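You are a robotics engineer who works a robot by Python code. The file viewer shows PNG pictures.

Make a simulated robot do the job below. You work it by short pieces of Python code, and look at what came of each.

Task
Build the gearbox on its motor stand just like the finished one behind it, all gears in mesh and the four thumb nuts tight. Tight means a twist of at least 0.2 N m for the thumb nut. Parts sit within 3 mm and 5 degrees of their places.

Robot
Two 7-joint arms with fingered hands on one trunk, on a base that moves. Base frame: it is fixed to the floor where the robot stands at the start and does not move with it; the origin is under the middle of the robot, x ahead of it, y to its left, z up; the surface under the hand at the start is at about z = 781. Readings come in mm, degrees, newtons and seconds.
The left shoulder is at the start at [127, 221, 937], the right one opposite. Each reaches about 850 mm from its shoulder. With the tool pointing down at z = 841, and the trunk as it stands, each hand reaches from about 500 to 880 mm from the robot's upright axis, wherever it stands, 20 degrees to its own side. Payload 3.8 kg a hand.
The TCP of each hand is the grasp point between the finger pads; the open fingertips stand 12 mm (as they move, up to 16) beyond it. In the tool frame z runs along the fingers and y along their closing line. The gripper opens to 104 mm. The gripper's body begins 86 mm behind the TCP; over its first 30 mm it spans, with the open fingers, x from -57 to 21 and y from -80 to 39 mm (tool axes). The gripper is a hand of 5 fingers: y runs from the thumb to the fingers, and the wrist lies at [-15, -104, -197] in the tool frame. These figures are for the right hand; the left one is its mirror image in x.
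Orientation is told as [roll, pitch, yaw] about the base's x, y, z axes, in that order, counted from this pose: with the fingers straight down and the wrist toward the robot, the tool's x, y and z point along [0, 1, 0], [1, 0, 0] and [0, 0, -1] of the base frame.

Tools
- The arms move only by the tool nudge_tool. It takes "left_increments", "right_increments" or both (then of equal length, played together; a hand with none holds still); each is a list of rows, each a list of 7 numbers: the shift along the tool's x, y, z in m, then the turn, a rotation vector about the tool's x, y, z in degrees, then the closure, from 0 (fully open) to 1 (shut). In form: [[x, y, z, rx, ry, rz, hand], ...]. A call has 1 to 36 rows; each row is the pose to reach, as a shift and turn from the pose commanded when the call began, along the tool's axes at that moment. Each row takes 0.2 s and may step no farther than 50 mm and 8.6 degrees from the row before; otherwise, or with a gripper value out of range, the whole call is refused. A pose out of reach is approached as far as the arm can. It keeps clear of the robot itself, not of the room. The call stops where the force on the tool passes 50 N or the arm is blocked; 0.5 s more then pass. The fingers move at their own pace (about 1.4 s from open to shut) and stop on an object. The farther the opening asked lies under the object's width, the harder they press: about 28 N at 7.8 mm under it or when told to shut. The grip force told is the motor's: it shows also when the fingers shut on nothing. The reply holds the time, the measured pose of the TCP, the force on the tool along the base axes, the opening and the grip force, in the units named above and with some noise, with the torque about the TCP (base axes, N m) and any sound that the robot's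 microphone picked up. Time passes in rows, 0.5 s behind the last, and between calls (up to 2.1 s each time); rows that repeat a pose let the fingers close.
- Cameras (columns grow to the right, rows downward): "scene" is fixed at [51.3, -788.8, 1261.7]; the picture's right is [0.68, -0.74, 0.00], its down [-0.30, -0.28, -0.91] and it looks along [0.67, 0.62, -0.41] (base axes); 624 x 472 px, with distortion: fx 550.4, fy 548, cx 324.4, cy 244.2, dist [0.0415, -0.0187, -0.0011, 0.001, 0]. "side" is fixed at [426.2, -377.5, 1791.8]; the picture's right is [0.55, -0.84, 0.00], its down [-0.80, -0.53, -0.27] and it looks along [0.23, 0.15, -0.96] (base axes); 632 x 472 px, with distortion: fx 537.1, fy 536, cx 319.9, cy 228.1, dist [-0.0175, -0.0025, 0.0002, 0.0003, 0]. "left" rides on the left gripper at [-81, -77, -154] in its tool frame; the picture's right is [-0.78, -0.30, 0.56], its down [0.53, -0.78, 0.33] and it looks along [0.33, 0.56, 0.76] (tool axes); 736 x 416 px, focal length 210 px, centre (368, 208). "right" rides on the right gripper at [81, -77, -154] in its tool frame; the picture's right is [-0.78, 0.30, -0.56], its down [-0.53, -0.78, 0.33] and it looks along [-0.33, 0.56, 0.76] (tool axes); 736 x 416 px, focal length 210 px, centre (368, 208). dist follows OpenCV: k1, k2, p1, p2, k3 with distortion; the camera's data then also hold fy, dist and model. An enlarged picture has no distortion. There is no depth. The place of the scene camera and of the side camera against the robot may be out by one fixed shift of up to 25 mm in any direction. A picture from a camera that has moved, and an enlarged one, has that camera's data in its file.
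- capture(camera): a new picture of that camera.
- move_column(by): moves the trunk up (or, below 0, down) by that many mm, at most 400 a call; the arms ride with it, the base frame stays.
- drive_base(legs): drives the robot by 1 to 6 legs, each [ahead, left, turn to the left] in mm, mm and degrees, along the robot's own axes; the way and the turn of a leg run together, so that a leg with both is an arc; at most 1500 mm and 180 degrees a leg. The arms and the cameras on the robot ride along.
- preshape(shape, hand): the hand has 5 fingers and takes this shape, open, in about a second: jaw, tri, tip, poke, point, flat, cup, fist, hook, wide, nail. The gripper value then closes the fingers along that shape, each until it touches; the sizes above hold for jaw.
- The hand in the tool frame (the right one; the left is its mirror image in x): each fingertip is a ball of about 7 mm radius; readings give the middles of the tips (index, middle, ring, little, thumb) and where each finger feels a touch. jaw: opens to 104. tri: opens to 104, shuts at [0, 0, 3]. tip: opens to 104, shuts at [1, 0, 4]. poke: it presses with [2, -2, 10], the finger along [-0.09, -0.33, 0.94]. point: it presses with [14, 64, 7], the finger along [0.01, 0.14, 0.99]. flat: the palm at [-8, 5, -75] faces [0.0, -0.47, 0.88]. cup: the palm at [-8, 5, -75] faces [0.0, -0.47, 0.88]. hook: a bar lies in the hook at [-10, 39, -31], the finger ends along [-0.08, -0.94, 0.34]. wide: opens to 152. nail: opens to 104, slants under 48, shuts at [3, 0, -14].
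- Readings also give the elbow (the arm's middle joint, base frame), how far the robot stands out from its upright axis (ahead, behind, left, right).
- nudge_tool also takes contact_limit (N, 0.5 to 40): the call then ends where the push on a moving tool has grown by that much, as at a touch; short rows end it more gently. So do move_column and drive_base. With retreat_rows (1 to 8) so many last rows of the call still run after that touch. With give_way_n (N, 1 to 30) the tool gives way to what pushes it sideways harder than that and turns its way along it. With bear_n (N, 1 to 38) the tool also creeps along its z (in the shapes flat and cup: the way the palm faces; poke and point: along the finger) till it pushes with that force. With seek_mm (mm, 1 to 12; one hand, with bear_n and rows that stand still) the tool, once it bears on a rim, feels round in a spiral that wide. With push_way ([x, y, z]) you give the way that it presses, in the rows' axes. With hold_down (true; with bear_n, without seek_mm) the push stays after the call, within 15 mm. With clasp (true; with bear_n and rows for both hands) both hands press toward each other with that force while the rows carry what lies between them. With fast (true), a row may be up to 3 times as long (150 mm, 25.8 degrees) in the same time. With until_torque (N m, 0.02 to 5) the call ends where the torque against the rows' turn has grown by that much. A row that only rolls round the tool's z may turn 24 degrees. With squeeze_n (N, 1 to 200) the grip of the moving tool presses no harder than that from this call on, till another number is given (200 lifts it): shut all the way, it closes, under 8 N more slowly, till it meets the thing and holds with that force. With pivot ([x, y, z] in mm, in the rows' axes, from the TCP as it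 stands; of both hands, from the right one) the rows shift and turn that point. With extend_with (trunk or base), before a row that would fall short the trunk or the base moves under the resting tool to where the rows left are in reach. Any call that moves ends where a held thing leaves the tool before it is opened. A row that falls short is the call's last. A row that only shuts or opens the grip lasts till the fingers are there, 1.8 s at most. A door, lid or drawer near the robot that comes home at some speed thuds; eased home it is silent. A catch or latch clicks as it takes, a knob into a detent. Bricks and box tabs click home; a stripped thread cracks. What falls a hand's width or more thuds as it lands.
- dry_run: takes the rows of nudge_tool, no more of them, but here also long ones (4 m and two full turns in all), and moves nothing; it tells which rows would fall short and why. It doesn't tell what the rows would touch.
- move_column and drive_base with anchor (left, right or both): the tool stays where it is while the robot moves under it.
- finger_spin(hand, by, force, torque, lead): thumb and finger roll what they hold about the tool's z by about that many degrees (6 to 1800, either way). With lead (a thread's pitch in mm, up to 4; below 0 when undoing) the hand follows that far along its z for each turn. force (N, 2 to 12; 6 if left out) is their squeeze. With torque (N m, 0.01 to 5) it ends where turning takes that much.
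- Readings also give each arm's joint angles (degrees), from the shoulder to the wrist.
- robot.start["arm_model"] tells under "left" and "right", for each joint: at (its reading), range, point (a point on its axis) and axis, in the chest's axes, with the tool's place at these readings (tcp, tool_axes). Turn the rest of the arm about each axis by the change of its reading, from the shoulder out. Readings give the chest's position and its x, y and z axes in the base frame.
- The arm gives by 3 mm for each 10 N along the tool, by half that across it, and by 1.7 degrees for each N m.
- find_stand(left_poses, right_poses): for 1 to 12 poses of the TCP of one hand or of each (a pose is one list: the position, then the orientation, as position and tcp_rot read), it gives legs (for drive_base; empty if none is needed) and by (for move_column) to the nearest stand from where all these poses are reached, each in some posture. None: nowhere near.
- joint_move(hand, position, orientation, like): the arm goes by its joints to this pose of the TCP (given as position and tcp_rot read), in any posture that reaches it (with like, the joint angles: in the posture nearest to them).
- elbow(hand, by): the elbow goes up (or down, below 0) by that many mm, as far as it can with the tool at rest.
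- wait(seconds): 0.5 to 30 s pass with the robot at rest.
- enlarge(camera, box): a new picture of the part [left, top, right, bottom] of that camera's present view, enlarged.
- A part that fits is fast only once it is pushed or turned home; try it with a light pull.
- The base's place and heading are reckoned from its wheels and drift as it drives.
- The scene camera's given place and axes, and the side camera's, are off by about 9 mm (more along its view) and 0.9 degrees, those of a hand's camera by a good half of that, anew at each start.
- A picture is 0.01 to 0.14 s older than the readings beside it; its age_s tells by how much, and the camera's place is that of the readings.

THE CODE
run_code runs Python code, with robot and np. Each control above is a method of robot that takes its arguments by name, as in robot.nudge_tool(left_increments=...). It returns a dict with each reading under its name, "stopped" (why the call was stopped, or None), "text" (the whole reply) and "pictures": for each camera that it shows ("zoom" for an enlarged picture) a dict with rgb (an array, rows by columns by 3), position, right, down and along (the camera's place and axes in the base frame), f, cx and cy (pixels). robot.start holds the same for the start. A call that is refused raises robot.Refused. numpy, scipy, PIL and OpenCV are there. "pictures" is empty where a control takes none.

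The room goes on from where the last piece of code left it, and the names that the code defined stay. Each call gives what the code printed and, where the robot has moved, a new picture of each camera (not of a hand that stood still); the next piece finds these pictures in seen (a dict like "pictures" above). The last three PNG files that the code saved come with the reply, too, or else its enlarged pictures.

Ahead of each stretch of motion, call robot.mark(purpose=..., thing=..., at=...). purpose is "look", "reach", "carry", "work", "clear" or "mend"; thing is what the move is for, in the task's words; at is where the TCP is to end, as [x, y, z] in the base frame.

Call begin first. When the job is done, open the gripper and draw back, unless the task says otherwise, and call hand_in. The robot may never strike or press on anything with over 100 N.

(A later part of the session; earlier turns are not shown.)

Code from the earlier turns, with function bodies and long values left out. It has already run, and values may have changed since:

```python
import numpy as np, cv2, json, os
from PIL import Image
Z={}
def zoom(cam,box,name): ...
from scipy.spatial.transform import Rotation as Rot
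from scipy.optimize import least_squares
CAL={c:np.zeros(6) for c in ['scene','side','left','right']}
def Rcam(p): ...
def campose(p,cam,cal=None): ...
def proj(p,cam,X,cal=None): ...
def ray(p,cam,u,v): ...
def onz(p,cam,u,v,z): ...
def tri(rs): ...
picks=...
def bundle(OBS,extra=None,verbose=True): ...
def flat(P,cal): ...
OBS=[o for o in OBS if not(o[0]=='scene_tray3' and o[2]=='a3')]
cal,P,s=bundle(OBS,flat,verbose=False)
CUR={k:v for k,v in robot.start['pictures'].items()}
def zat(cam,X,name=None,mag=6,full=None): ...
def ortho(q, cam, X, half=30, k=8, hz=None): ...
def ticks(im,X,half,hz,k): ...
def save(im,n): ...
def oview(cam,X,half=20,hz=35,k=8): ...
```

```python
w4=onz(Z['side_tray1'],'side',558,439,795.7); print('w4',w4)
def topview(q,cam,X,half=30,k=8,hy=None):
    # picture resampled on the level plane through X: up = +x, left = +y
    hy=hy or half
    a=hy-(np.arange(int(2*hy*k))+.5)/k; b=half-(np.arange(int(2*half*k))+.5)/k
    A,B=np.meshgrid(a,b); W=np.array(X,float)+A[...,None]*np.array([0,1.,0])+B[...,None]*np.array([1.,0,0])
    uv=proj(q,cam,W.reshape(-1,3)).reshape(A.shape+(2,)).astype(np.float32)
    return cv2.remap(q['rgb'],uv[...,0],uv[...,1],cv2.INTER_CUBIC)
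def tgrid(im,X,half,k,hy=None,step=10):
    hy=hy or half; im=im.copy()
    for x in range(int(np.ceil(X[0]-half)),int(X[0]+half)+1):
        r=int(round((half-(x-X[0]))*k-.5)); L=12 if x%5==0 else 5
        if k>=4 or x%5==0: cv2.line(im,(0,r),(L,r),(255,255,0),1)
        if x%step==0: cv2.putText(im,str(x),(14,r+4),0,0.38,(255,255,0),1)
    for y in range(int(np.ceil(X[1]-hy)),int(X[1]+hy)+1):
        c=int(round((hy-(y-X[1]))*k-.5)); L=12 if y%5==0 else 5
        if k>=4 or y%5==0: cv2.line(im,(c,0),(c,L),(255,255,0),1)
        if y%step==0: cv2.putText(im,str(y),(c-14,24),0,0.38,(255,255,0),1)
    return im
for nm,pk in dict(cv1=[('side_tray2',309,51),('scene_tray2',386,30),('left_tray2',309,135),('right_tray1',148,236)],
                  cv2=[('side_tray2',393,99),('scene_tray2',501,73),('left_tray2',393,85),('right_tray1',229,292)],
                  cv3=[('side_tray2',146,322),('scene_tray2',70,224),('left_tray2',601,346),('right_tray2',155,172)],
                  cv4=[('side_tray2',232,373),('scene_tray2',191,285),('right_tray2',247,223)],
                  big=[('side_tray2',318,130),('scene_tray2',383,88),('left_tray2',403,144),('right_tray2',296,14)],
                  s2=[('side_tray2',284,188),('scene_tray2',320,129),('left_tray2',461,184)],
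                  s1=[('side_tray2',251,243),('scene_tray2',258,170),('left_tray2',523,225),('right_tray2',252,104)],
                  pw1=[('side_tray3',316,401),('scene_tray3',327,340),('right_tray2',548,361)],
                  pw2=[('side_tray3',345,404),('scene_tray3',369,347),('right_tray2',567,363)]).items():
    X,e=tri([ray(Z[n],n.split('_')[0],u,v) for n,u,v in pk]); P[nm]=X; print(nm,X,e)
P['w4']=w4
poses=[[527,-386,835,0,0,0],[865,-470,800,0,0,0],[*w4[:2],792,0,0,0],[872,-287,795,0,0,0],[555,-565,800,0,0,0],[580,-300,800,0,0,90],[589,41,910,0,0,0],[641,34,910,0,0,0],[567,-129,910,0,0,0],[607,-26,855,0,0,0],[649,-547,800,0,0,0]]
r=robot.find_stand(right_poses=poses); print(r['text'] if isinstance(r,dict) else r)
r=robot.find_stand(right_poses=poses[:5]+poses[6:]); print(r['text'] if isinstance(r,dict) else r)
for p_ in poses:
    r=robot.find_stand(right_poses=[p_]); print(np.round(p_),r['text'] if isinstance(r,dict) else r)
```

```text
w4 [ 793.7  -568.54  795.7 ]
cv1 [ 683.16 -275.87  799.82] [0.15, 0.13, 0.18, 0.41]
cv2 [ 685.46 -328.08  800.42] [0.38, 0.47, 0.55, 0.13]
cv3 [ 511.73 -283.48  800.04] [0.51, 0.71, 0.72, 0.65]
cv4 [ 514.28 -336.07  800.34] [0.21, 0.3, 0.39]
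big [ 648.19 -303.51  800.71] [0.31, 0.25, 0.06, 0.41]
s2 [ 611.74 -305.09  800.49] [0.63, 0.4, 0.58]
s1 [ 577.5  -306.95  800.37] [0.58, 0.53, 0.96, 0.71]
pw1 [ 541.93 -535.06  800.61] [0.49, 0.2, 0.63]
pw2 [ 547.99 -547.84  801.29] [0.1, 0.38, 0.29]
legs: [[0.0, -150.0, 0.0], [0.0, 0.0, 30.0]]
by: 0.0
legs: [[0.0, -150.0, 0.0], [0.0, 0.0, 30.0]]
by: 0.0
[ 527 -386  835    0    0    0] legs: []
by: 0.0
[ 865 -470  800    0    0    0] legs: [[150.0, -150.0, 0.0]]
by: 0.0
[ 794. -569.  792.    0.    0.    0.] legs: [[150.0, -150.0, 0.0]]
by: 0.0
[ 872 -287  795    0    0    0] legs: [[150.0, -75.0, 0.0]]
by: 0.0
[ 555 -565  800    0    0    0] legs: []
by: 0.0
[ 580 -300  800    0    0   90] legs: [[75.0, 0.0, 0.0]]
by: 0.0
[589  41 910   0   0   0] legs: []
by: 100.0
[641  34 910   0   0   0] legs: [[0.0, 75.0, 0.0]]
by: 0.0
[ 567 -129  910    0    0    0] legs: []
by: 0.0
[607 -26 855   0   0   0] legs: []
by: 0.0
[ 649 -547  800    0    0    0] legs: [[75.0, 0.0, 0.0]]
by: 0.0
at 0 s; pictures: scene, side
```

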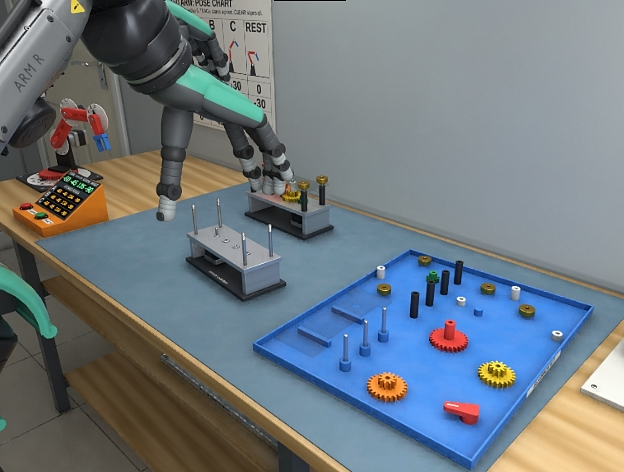

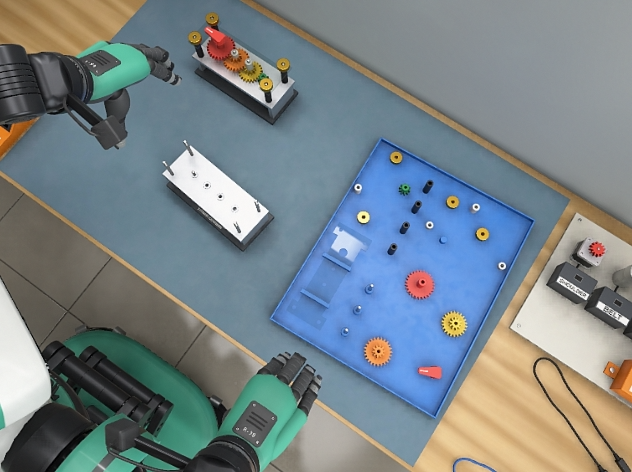

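```python
S0=robot.start['pictures']
for uv in [(20,190),(200,325),(400,462)]: print('table edge',onz(S0['side'],'side',*uv,781))
for uv in [(0,218),(130,322),(305,462)]: print('table edge scene',onz(S0['scene'],'scene',*uv,781))
for uv in [(272,320),(381,140),(535,221),(436,418)]: print('tray',onz(S0['side'],'side',*uv,795))
AM=robot.start['arm_model']
R0=np.array([[0,1,0],[1,0,0],[0,0,-1.]]).T
def Rof(rpy): return Rot.from_euler('xyz',rpy,degrees=True).as_matrix()@R0
def rpyof(R): return Rot.from_matrix(R@R0.T).as_euler('xyz',degrees=True)
def fk(hand,q,full=False):
    m=AM[hand]; R=np.eye(3); t=np.zeros(3); pts=[]
    for i in range(7):
        a=np.array(m['axis'][i]); a/=np.linalg.norm(a); p=np.array(m['point'][i])
        pts.append(R@p+t)
        Ri=Rot.from_rotvec(a*np.radians(q[i]-m['at'][i])).as_matrix()
        t=R@(p-Ri@p)+t; R=R@Ri
    o=(R@np.array(m['tcp'])+t, R@np.array(m['tool_axes']).T)
    return o+(pts,) if full else o
CH=(np.array(robot.start['chest position']),np.array(robot.start['chest axes']).T)
p,R=fk('right',AM['right']['at']); print(CH[0]+CH[1]@p,rpyof(CH[1]@R))
def chest_at(bx,by,h,ch=None):
    ch=ch or CH
    Rz=Rot.from_euler('z',h,degrees=True).as_matrix(); return (np.array([bx,by,0])+Rz@ch[0],Rz@ch[1])
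def ik(hand,pos,Rt,ch,q0=None):
    m=AM[hand]; lo,hi=np.array(m['range']).T
    pc=ch[1].T@(np.array(pos)-ch[0]); Rc=ch[1].T@Rt
    q0=np.clip(np.array(m['at'] if q0 is None else q0,float),lo+.5,hi-.5)
    def f(q):
        p,R=fk(hand,q); marg=np.minimum(q-lo,hi-q)
        return np.concatenate([p-pc,5*np.degrees(Rot.from_matrix(R@Rc.T).as_rotvec()),0.02*np.maximum(0,30-marg)])
    s=least_squares(f,q0,bounds=(lo,hi),max_nfev=60); e=f(s.x)
    return s.x,np.linalg.norm(e[:6]),np.minimum(s.x-lo,hi-s.x).min()
import time; t=time.time()
for b in [(0,0,0),(0,-150,30),(80,-150,15),(80,-200,20),(100,-200,0)]:
    ch=chest_at(*b); print('base',b)
    for p_ in poses:
        out=[]
        for yaw in [-30,0,30]:
            q,e,mg=ik('right',p_[:3],Rof([0,0,yaw]),ch,[100,50,-40,70,90,-80,20]); out.append('%5.1f/%4.0f'%(e,mg))
        print('  ',np.round(p_[:3]),out)
print(time.time()-t)
```

```text
table edge [406.29 299.83 781.  ]
table edge [ 390.28 -155.76  781.  ]
table edge [ 390.82 -587.78  781.  ]
table edge scene [418.43 574.65 781.  ]
table edge scene [390.1  -53.14 781.  ]
table edge scene [ 373.57 -459.52  781.  ]
tray [ 470.51 -263.27  795.  ]
tray [ 887.4  -241.88  795.  ]
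tray [ 907.75 -581.01  795.  ]
tray [ 487.68 -600.8   795.  ]
[ 366.43 -340.62 1063.93] [ 0.01 -0.01 -0.01]
base (0, 0, 0)
   [ 527 -386  835] ['  0.0/  19', '  0.0/  23', '  0.0/  34']
   [ 865 -470  800] [' 43.6/   9', ' 53.6/   9', ' 84.5/   9']
   [ 794. -569.  792.] [' 21.3/   9', ' 38.7/   9', ' 74.4/   9']
   [ 872 -287  795] [' 22.0/   9', ' 20.4/   9', ' 43.4/   9']
   [ 555 -565  800] ['  0.0/  46', '  0.0/  48', '  0.0/  37']
   [ 580 -300  800] ['  0.0/  24', '  0.0/  25', '  0.0/  33']
   [589  41 910] ['  0.0/  19', '  0.0/  29', '  0.0/  34']
   [641  34 910] ['  0.0/  21', '  0.0/  30', '  0.0/  37']
   [ 567 -129  910] ['  0.0/  16', '  0.0/  26', '  0.0/  30']
   [607 -26 855] ['  0.0/  24', '  0.0/  27', '  0.0/  36']
   [ 649 -547  800] ['  0.0/  39', '  0.0/  39', '  0.0/  31']
base (0, -150, 30)
   [ 527 -386  835] ['  8.3/   0', '  0.0/   1', '  0.0/  10']
   [ 865 -470  800] ['  0.0/  36', '  0.0/  42', '  0.0/  19']
   [ 794. -569.  792.] ['  0.0/  48', '  0.0/  40', '  0.0/  31']
   [ 872 -287  795] ['  0.0/  28', '  0.0/  40', '  0.0/  40']
   [ 555 -565  800] ['  0.0/   7', '  0.0/   6', '  0.0/  11']
   [ 580 -300  800] ['  0.0/   4', '  0.0/   3', '  0.0/  10']
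   [589  41 910] ['  0.0/  12', '  0.0/  19', '  0.0/  26']
   [641  34 910] ['  0.0/  14', '  0.0/  22', '  0.0/  28']
   [ 567 -129  910] ['  0.0/   0', '  0.0/  11', '  0.0/  16']
   [607 -26 855] ['  0.0/  14', '  0.0/  22', '  0.0/  27']
   [ 649 -547  800] ['  0.0/  24', '  0.0/  22', '  0.0/  26']
base (80, -150, 15)
   [ 527 -386  835] [' 43.4/   0', ' 38.4/   0', '  8.0/   0']
   [ 865 -470  800] ['  0.0/  30', '  0.0/  41', '  0.0/  36']
   [ 794. -569.  792.] ['  0.0/  39', '  0.0/  53', '  0.0/  39']
   [ 872 -287  795] ['  0.0/  28', '  0.0/  34', '  0.0/  40']
   [ 555 -565  800] ['  0.0/   7', '  0.0/  11', '  0.0/  16']
   [ 580 -300  800] ['  7.5/   0', ' 20.3/   0', '  2.4/   0']
   [589  41 910] ['  0.0/  12', '  0.0/  21', '  0.0/  30']
   [641  34 910] ['  0.0/  13', '  0.0/  23', '  0.0/  30']
   [ 567 -129  910] ['  0.0/   7', '  0.0/  16', '  0.0/  13']
   [607 -26 855] ['  0.0/  17', '  0.0/  25', '  0.0/  27']
   [ 649 -547  800] ['  0.0/  20', '  0.0/  26', '  0.0/  30']
base (80, -200, 20)
   [ 527 -386  835] [' 53.6/   0', ' 55.6/   0', ' 29.6/   0']
   [ 865 -470  800] ['  0.0/  29', '  0.0/  41', '  0.0/  37']
   [ 794. -569.  792.] ['  0.0/  41', '  0.0/  45', '  0.0/  48']
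   [ 872 -287  795] ['  0.0/  23', '  0.0/  32', '  0.0/  41']
   [ 555 -565  800] ['  0.0/   0', '  0.0/   4', '  0.0/   8']
   [ 580 -300  800] ['  8.6/   0', ' 27.6/   0', ' 15.8/   0']
   [589  41 910] ['  0.0/  11', '  0.0/  20', '  0.0/  30']
   [641  34 910] ['  0.0/  13', '  0.0/  23', '  0.0/  30']
   [ 567 -129  910] ['  0.0/   6', '  0.0/  14', '  0.0/  14']
   [607 -26 855] ['  0.0/  16', '  0.0/  24', '  0.0/  30']
   [ 649 -547  800] ['  0.0/  14', '  0.0/  19', '  0.0/  26']
base (100, -200, 0)
   [ 527 -386  835] [' 11.4/   0', ' 24.7/   0', '  8.7/   0']
   [ 865 -470  800] ['  0.0/  29', '  0.0/  37', '  0.0/  38']
   [ 794. -569.  792.] ['  0.0/  30', '  0.0/  41', '  0.0/  39']
   [ 872 -287  795] ['  0.0/  30', '  0.0/  34', '  0.0/  42']
   [ 555 -565  800] ['  0.0/   2', '  0.0/   6', '  0.0/  16']
   [ 580 -300  800] ['  0.0/  12', '  0.0/   5', '  0.0/   7']
   [589  41 910] [' 27.9/   0', '  0.0/   5', '  0.0/  15']
   [641  34 910] [' 30.2/   0', '  0.0/   4', '  0.0/  14']
   [ 567 -129  910] ['  0.0/  13', '  0.0/  22', '  0.0/  29']
   [607 -26 855] ['  0.0/   7', '  0.0/  19', '  0.0/  28']
   [ 649 -547  800] ['  0.0/  19', '  0.0/  22', '  0.0/  31']
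25.88386297225952
at 0 s; pictures: none, as the robot has not moved
```

```python
def _rot(a,th):
    c,s=np.cos(th),np.sin(th); x,y,z=a; C=1-c
    return np.array([[c+x*x*C,x*y*C-z*s,x*z*C+y*s],[y*x*C+z*s,c+y*y*C,y*z*C-x*s],[z*x*C-y*s,z*y*C+x*s,c+z*z*C]])
AX={h:np.array(AM[h]['axis'])/np.linalg.norm(AM[h]['axis'],axis=1)[:,None] for h in AM}
PT={h:np.array(AM[h]['point']) for h in AM}
def fkj(hand,q):
    m=AM[hand]; R=np.eye(3); t=np.zeros(3); A=np.zeros((7,3)); Q=np.zeros((7,3))
    for i in range(7):
        a=AX[hand][i]; p=PT[hand][i]; A[i]=R@a; Q[i]=R@p+t
        Ri=_rot(a,np.radians(q[i]-m['at'][i])); t=R@(p-Ri@p)+t; R=R@Ri
    p=R@np.array(m['tcp'])+t; Rt=R@np.array(m['tool_axes']).T
    J=np.vstack([np.cross(A,p-Q).T*np.pi/180,A.T*5]); return p,Rt,J,Q
def ik2(hand,pos,Rt,ch,q0,n=40):
    lo,hi=np.array(AM[hand]['range']).T
    pc=ch[1].T@(np.array(pos)-ch[0]); Rc=ch[1].T@Rt; q=np.array(q0,float)
    for it in range(n):
        p,R,J,Q=fkj(hand,q); e=np.concatenate([pc-p,5*np.degrees(cv2.Rodrigues(Rc@R.T)[0].ravel())])
        g=np.maximum(0,35-(q-lo))-np.maximum(0,35-(hi-q))
        Ji=J.T@np.linalg.inv(J@J.T+(0.3 if it<n-8 else 0.02)*np.eye(6)); dq=Ji@e+(np.eye(7)-np.linalg.pinv(J)@J)@g*(0.5 if it<n-8 else 0)
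        dq*=min(1,20/np.abs(dq).max()); q=np.clip(q+dq,lo,hi)
    p,R,J,Q=fkj(hand,q); e=np.concatenate([pc-p,5*np.degrees(cv2.Rodrigues(Rc@R.T)[0].ravel())])
    return q,np.linalg.norm(e),np.minimum(q-lo,hi-q).min(),ch[0]+ch[1]@Q[3]
T=[([527,-386,835],20),([527,-386,900],20),([865,-470,800],0),([865,-470,860],0),([794,-569,792],0),([872,-287,795],0),([872,-287,860],0),([555,-560,800],0),([530,-455,800],10),([595,-306,800],93),([595,-306,930],93),([589,41,910],20),([641,34,930],10),([567,-129,930],20),([607,-26,855],-7),([600,-60,940],-7)]
t=time.time(); res=[]
for bx in [0,30,60]:
  for by in [0,-50,-100,-150]:
    for h in [0,10,20,30]:
        ch=chest_at(bx,by,h); ms=[]
        for pos,yaw in T:
            q,e,mg,el=ik2('right',pos,Rof([0,0,yaw]),ch,[100,50,-40,70,90,-80,20],25); ms.append(mg if e<1 else -e)
        res.append((min(ms),bx,by,h,np.round(ms).astype(int).tolist()))
res.sort(reverse=True)
for r in res[:14]: print(np.round(r[0],1),r[1:])
print(time.time()-t)
```

```text
code12:21: RuntimeWarning: divide by zero encountered in scalar divide
  dq*=min(1,20/np.abs(dq).max()); q=np.clip(q+dq,lo,hi)
11.0 (0, -100, 20, [12, 18, 32, 22, 46, 44, 38, 16, 13, 33, 11, 27, 25, 21, 20, 14])
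10.2 (60, -50, 10, [10, 16, 45, 39, 45, 42, 36, 20, 15, 29, 11, 28, 26, 15, 22, 15])
9.1 (30, -100, 10, [9, 15, 40, 32, 45, 43, 38, 24, 13, 27, 15, 29, 27, 23, 24, 18])
8.9 (60, -50, 0, [13, 18, 27, 9, 44, 45, 40, 33, 17, 25, 15, 31, 29, 23, 26, 20])
7.9 (60, -100, 0, [8, 14, 40, 34, 45, 44, 39, 26, 10, 27, 19, 31, 26, 26, 26, 20])
7.5 (30, -100, 20, [8, 13, 45, 38, 50, 41, 35, 11, 7, 30, 13, 26, 24, 16, 19, 12])
7.1 (0, -150, 20, [7, 13, 44, 38, 48, 42, 37, 16, 10, 33, 15, 28, 26, 23, 22, 15])
6.7 (30, -50, 20, [12, 19, 38, 30, 43, 43, 36, 12, 7, 28, 10, 25, 23, 14, 17, 10])
6.4 (60, 0, 10, [18, 23, 29, 15, 33, 43, 37, 22, 16, 27, 6, 26, 25, 14, 20, 14])
4.9 (30, -150, 10, [5, 11, 45, 40, 45, 42, 38, 21, 7, 29, 19, 30, 28, 27, 24, 19])
4.6 (60, -150, 0, [5, 11, 45, 40, 44, 40, 38, 19, 5, 30, 23, 21, 16, 29, 25, 20])
4.2 (60, -100, 10, [4, 10, 44, 38, 46, 40, 35, 19, 8, 30, 16, 29, 26, 18, 23, 16])
2.2 (60, 0, 20, [6, 13, 39, 32, 35, 44, 36, 10, 2, 27, 14, 18, 20, 8, 11, 6])
2.0 (30, -150, 20, [2, 8, 44, 37, 51, 40, 34, 10, 5, 34, 16, 27, 25, 19, 21, 14])
8.176770210266113
at 0 s; pictures: none, as the robot has not moved
```

```python
zoom('side',[40,290,260,472],'sb')
zoom('right',[0,200,320,416],'rb')
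zoom('scene',[0,220,330,472],'scb')
for uv in [(110,329),(222,410),(160,352)]:
    print(uv,[np.round(onz(S0['side'],'side',*uv,z)[:2]) for z in (100,200,300)])
print('leg foot',onz(S0['right'],'right',253,263,0), onz(S0['scene'],'scene',62,410,0))
print('base in right cam',[np.round(onz(S0['right'],'right',197,338,z)[:2]) for z in (50,100,200,300)])
```

```text
sb 2.56 times; it has an f, cx and cy of its own 1374.9 754.2 -159.0
rb 1.93 times; it has an f, cx and cy of its own 404.9 708.7 15.4
scb 1.87 times; it has an f, cx and cy of its own 1029.3 601.9 45.3
(110, 329) [array([202., 220.]), array([215., 185.]), array([229., 149.])]
(222, 410) [array([ 199., -209.]), array([ 213., -219.]), array([ 226., -229.])]
(160, 352) [array([232.,  48.]), array([244.,  23.]), array([255.,  -2.])]
leg foot [ 488.56 -300.79    0.  ] [518.6  827.99   0.  ]
base in right cam [array([ 150., -277.]), array([ 156., -277.]), array([ 168., -275.]), array([ 179., -273.])]
at 0 s; pictures: sb.png, rb.png, scb.png
```

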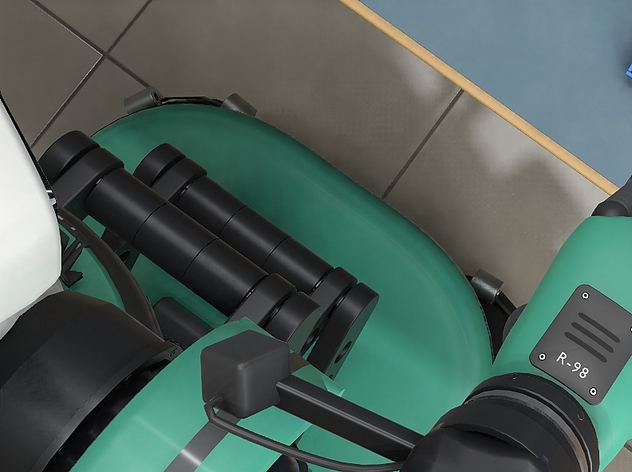

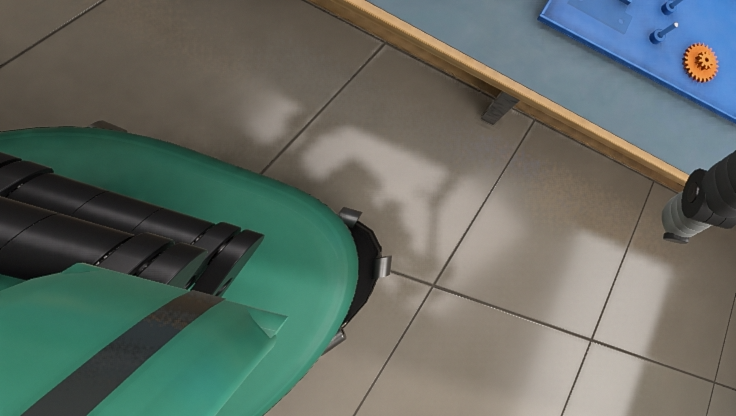

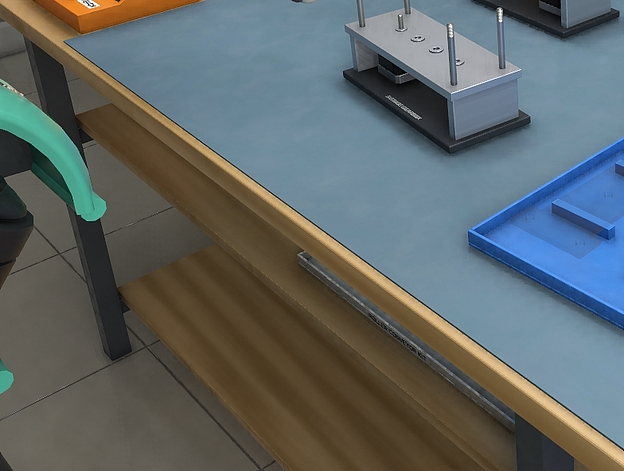

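```python
LAST={}; LOG=[]
def upd(r,show=True,hand='right'):
    LAST.update({k:v for k,v in r.items() if k!='pictures'})
    for c,p in (r.get('pictures') or {}).items():
        if c!='zoom': CUR[c]=p
    if show:
        print('t=%.1f'%r['clock'],'stop:',r['stopped'],'| pos',r[hand+'_position'],'rot',r[hand+'_tcp_rot'],'F',r[hand+'_force'],'M',r[hand+'_moment'],'w',r[hand+'_gripper_width'],'gf',r[hand+'_gripper_force'])
    return r
upd(robot.start)
robot.mark(purpose='reach',thing='axle',at=[449,-351,1064])
r=upd(robot.drive_base(legs=[[15,-95,14]])); print(r['text'])
r=upd(robot.preshape(shape='tip',hand='right')); print(r['text'])
```

```text
t=0.0 stop: None | pos [366.0, -340.0, 1064.2] rot [0.0, 0.0, 0.1] F [0.9, -1.1, -0.7] M [-0.03, -0.01, -0.01] w 103.7 gf 0.1
t=1.6 stop: None | pos [464.5, -335.3, 1064.6] rot [0.1, 0.1, 14.0] F [0.0, -0.2, -0.5] M [0.06, 0.03, 0.01] w 103.7 gf 0.1
clock: 1.6
left_position: [602.4, 61.2, 1111.2]
left_tcp_rot: [0.1, 0.1, 13.9]
left_force: [0.1, 0.5, -0.6]
left_moment: [-0.02, 0.01, -0.01]
left_gripper_width: 103.6
left_gripper_force: 0.0
left_shape: jaw
left_fingertips: [[-6.1, 58.1, 2.8], [10.5, 58.8, 4.0], [28.9, 60.0, -1.1], [43.1, 56.5, -19.5], [0.5, -58.6, 2.5]]
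left_joint angles: [138.4, 6.2, -52.0, 64.5, 59.9, -115.2, 46.9]
left_elbow: [346.0, 226.8, 1073.6]
right_position: [464.5, -335.3, 1064.6]
right_tcp_rot: [0.1, 0.1, 14.0]
right_force: [0.0, -0.2, -0.5]
right_moment: [0.06, 0.03, 0.01]
right_gripper_width: 103.7
right_gripper_force: 0.1
right_shape: jaw
right_fingertips: [[6.1, 58.3, 3.2], [-10.9, 59.5, 4.0], [-28.1, 58.4, 0.6], [-42.7, 57.1, -19.5], [-0.1, -58.7, 2.2]]
right_joint angles: [74.4, 123.5, 2.5, 116.7, 126.6, -89.4, 23.3]
right_elbow: [159.4, -535.8, 1063.0]
trunk travel left (down, up): [-50.0, 406.0]
robot x, y, heading: [28.3, -92.4, 13.8]
stands out: [673.0, 343.0, 354.0, 543.0]
chest position: [115.1, -70.7, 954.0]
chest axes: [[0.8825, 0.2201, -0.4156], [-0.2415, 0.9704, 0.001], [0.4035, 0.0995, 0.9096]]
t=2.5 stop: None | pos [464.5, -333.5, 1063.8] rot [0.0, 0.0, 13.9] F [0.6, 0.6, 0.2] M [0.02, 0.0, -0.03] w 102.9 gf 0.0
clock: 2.5
left_position: [602.8, 62.8, 1111.2]
left_tcp_rot: [0.0, 0.0, 13.9]
left_force: [-0.6, -1.3, -0.9]
left_moment: [-0.01, 0.03, 0.06]
left_gripper_width: 103.6
left_gripper_force: 0.1
left_shape: jaw
left_fingertips: [[-6.1, 58.1, 2.8], [10.5, 58.8, 4.0], [28.9, 60.0, -1.1], [43.1, 56.5, -19.5], [0.5, -58.6, 2.5]]
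left_joint angles: [138.4, 6.2, -52.0, 64.5, 59.9, -115.2, 46.9]
left_elbow: [346.0, 226.8, 1073.6]
right_position: [464.5, -333.5, 1063.8]
right_tcp_rot: [0.0, 0.0, 13.9]
right_force: [0.6, 0.6, 0.2]
right_moment: [0.02, 0.0, -0.03]
right_gripper_width: 102.9
right_gripper_force: 0.0
right_shape: tip
right_fingertips: [[1.3, 57.0, 2.9], [-9.1, -4.4, -46.4], [-24.7, -7.2, -52.1], [-36.8, -9.3, -54.8], [-0.1, -58.7, 2.2]]
right_joint angles: [74.4, 123.5, 2.5, 116.7, 126.6, -89.4, 23.4]
right_elbow: [158.6, -534.3, 1065.1]
trunk travel left (down, up): [-50.0, 406.0]
robot x, y, heading: [28.1, -92.1, 13.8]
stands out: [672.0, 343.0, 354.0, 542.0]
chest position: [114.7, -69.0, 953.0]
chest axes: [[0.8828, 0.2194, -0.4152], [-0.2412, 0.9705, 0.0001], [0.403, 0.1, 0.9097]]
at 2 s; pictures: scene, right, left, side
```

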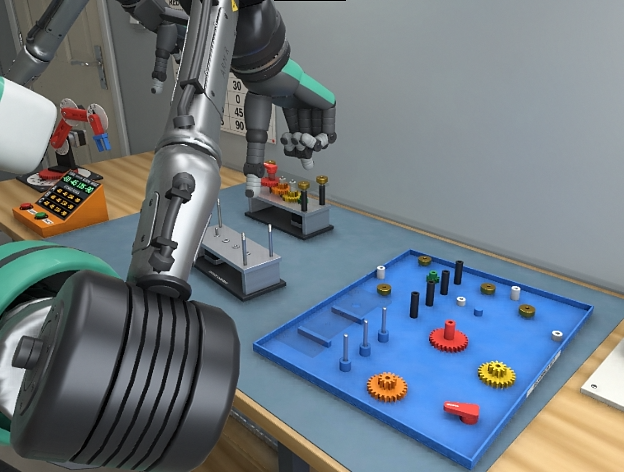

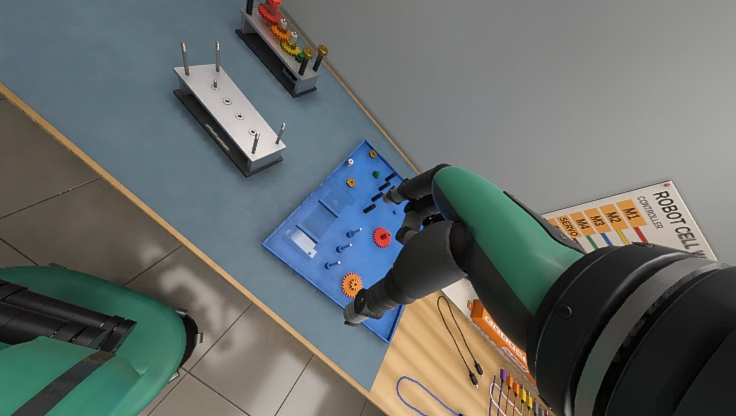

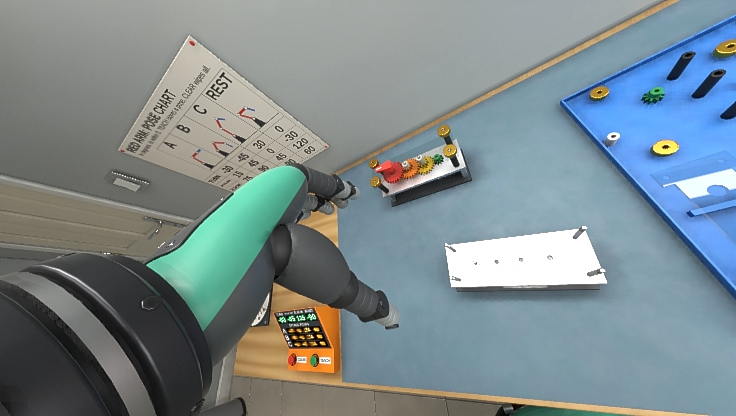

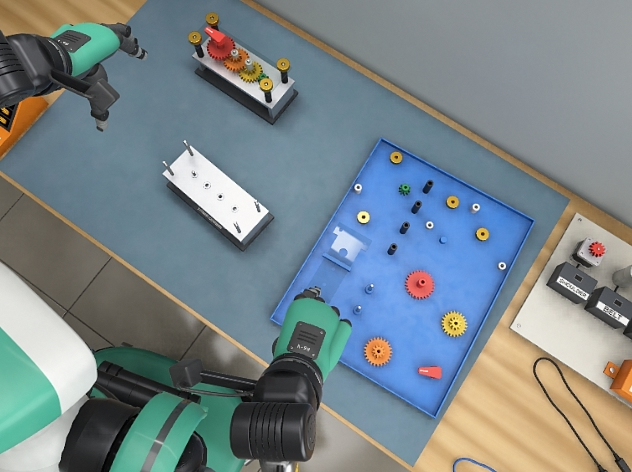

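```python
r=robot.capture(camera='right'); print(r['text'][:300]); print(r['pictures']['right']['position'])
zoom('scene',[252,152,337,217],'scene_model')
zoom('right',[235,0,335,70],'right_model')
zoom('left',[362,120,477,195],'left_model')
```

```text
taken
[ 369.8 -273.8 1218.4]
scene_model 7.23 times; it has an f, cx and cy of its own 3977.3 527.9 668.1
right_model 5.94 times; it has an f, cx and cy of its own 1249.4 861.3 1236.1
left_model 5.55 times; it has an f, cx and cy of its own 1166.1 82.3 488.1
at 2 s; pictures: scene_model.png, right_model.png, left_model.png
```

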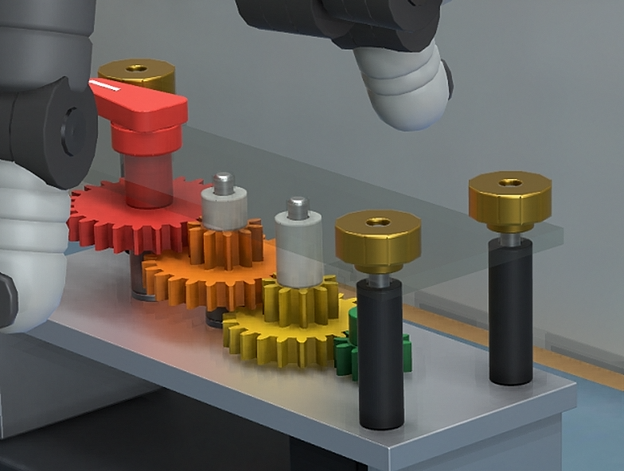

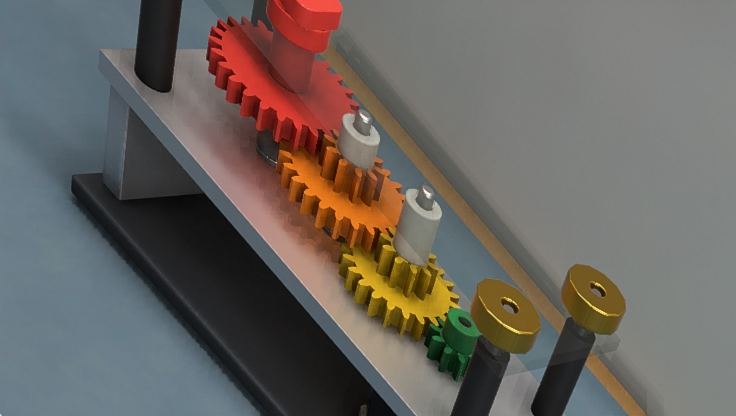

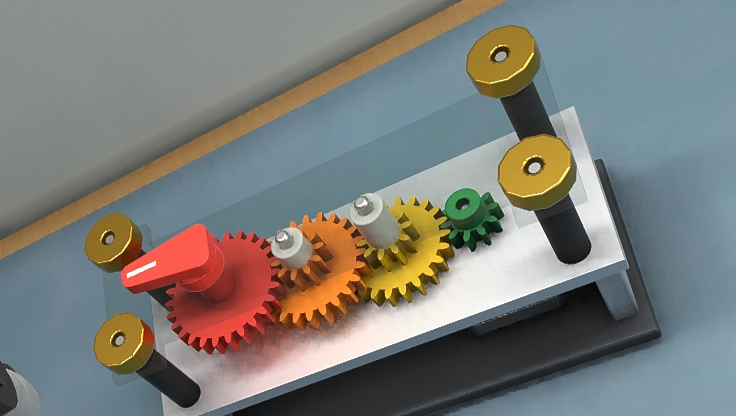

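```python
from scipy.ndimage import map_coordinates, gaussian_filter
from scipy.optimize import minimize
def circfit(q,cam,X,radii,search=3.0,k=8,arc=None,sig=1.2):
    half=max(radii)+search+3
    im=topview(q,cam,X,half,k); g=np.stack([gaussian_filter(im[...,c].astype(float),sig) for c in range(3)],-1)
    gy,gx=np.gradient(g,axis=0),np.gradient(g,axis=1)
    th=np.linspace(0,2*np.pi,72,endpoint=False) if arc is None else np.radians(np.linspace(arc[0],arc[1],60))
    # th is the base azimuth; picture: up=+x, left=+y
    dr,dc=-np.cos(th),-np.sin(th); c0=half*k-.5
    def sc(d):
        s=0
        for r in radii:
            rr=c0-d[0]*k+dr*r*k; cc=c0-d[1]*k+dc*r*k
            v=np.stack([map_coordinates(gy[...,c],[rr,cc],order=1)*dr+map_coordinates(gx[...,c],[rr,cc],order=1)*dc for c in range(3)],-1)
            s+=np.sqrt(np.linalg.norm(v,axis=1)+0.3).mean()
        return -s
    gr=np.arange(-search,search+.01,0.33); best=min(((sc((a,b)),a,b) for a in gr for b in gr))
    s=minimize(sc,best[1:],method='Nelder-Mead',options=dict(xatol=.01,fatol=1e-4,initial_simplex=np.array(best[1:])+np.array([[0,0],[.2,0],[0,.2]])))
    Y=np.array(X,float)+[s.x[0],s.x[1],0]
    vis=im.copy()
    for r in radii:
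        for t in range(0,len(th),3): cv2.circle(vis,(int(round(c0-s.x[1]*k+dc[t]*r*k)),int(round(c0-s.x[0]*k+dr[t]*r*k))),1,(255,0,255),-1)
    return Y,-s.fun,vis
def sheet(ims,labels=None,W=1400,name='sheet'):
    rows=[];row=[];w=0
    for i,im in enumerate(ims):
        im=np.ascontiguousarray(im)
        if labels: cv2.putText(im,labels[i],(2,12),0,0.42,(0,255,255),1)
        if w+im.shape[1]>W and row: rows.append(row);row=[];w=0
        row.append(im);w+=im.shape[1]
    rows.append(row); H=[max(i.shape[0] for i in r) for r in rows]; Wm=max(sum(i.shape[1] for i in r) for r in rows)
    o=np.zeros((sum(H),Wm,3),np.uint8); y=0
    for r,h in zip(rows,H):
        x=0
        for i in r: o[y:y+i.shape[0],x:x+i.shape[1]]=i; x+=i.shape[1]
        y+=h
    save(o,name)
RAD={'h':[3.1,7.0],'w':[3.3,7.0],'p':[3.3,6.4],'n':[3.3,11.7],'g':[2.7,7.0],'red':[3.2,7.4],'yel':[3.2],'ora':[3.2]}
def rad(k): return RAD.get(k) or RAD[k[0]]
NZ=[0]
def observe(cam,keys,search=3.0,name='sheet'):
    out=[];ims=[];lab=[]
    for k in keys:
        NZ[0]+=1; n='%s_%d'%(cam,NZ[0]); q=zat(cam,P[k],n)
        Y,s,vis=circfit(q,cam,P[k],rad(k),search); uv=proj(q,cam,Y)
        out.append((n,cam,k,uv,0.7)); ims.append(vis); lab.append('%s %s %.1f %.1f'%(cam[:2],k,*(Y-P[k])[:2]))
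    return out,ims,lab
CUR['right']=robot.capture(camera='right')['pictures']['right']
o1,i1,l1=observe('right',['h1','h2','h3','n1','n2','w1','g','red','ora'],7)
o2,i2,l2=observe('left',['h1','h2','h3','n1','n2','w1','g'],7)
sheet(i1+i2,l1+l2)
```

```text
at 2 s; pictures: sheet.png
```

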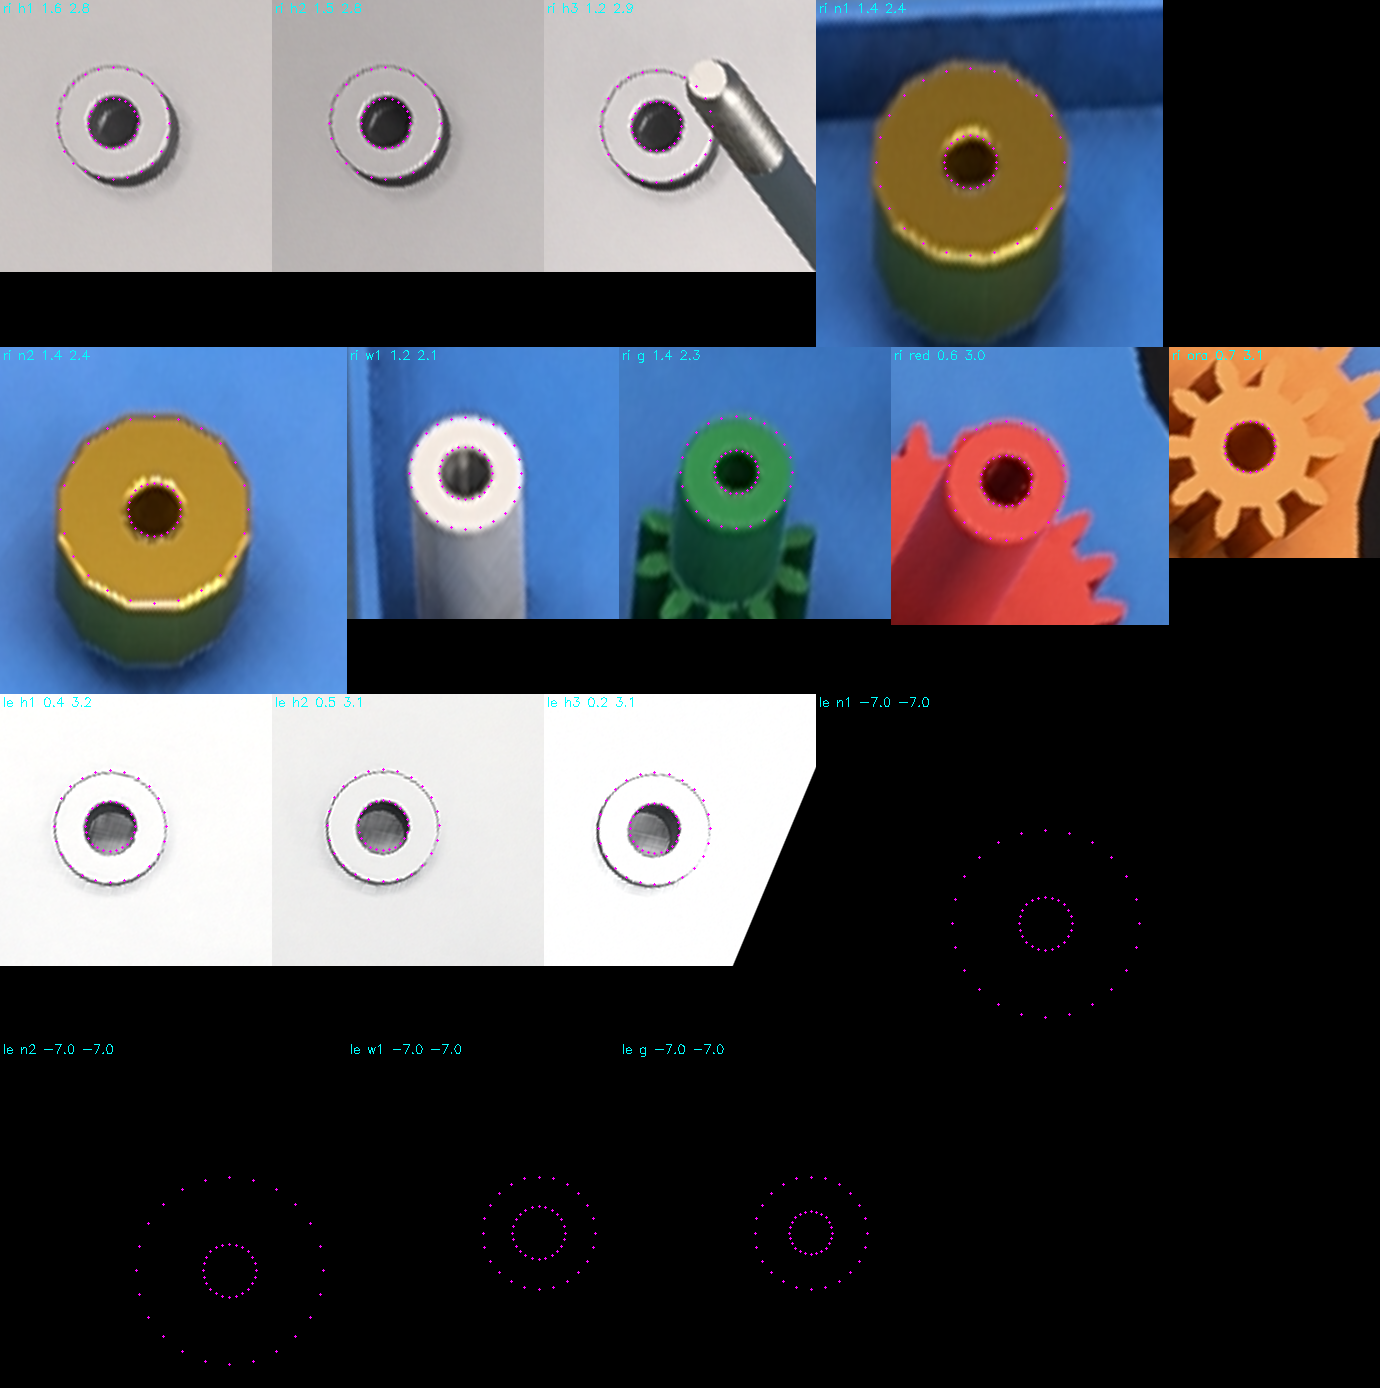

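```python
def fresh(cam): CUR[cam]=robot.capture(camera=cam)['pictures'][cam]; return CUR[cam]
print([np.array(fresh('right')['position']) for i in range(4)]); print([np.array(fresh('right')['along'])*1000 for i in range(4)])
fresh('left');fresh('scene');fresh('side')
o2,i2,l2=observe('left',['h1','h2','h3','n1','n2','w1','g'],5)
o3,i3,l3=observe('side',['h1','h2','h3','n1','n2','n3','n4','w1','w2','w3','w4','g','red','yel','ora','p1','p2','p3','p4'],1.5)
o4,i4,l4=observe('scene',['h1','h2','n1','n2','n3','n4','w1','w2','w3','w4','g','red','yel','ora','p1','p2','p3','p4'],1.5)
sheet([cv2.resize(i,None,fx=.7,fy=.7) for i in i2+i3+i4],l2+l3+l4)
zoom('scene',[235,80,355,205],'hand1')
zoom('right',[330,160,470,335],'hand2')
```

```text
[array([ 369.8, -273.8, 1218.4]), array([ 369.8, -273.8, 1218.4]), array([ 369.8, -273.8, 1218.4]), array([ 369.8, -273.8, 1218.4])]
[array([ 618.7, -190.8, -762.1]), array([ 618.7, -190.8, -762.1]), array([ 618.7, -190.8, -762.1]), array([ 618.7, -190.8, -762.1])]
hand1 3.77 times; it has an f, cx and cy of its own 2077.6 422.8 619.6
hand2 2.38 times; it has an f, cx and cy of its own 499.8 291.9 114.1
at 2 s; pictures: sheet.png, hand1.png, hand2.png
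```

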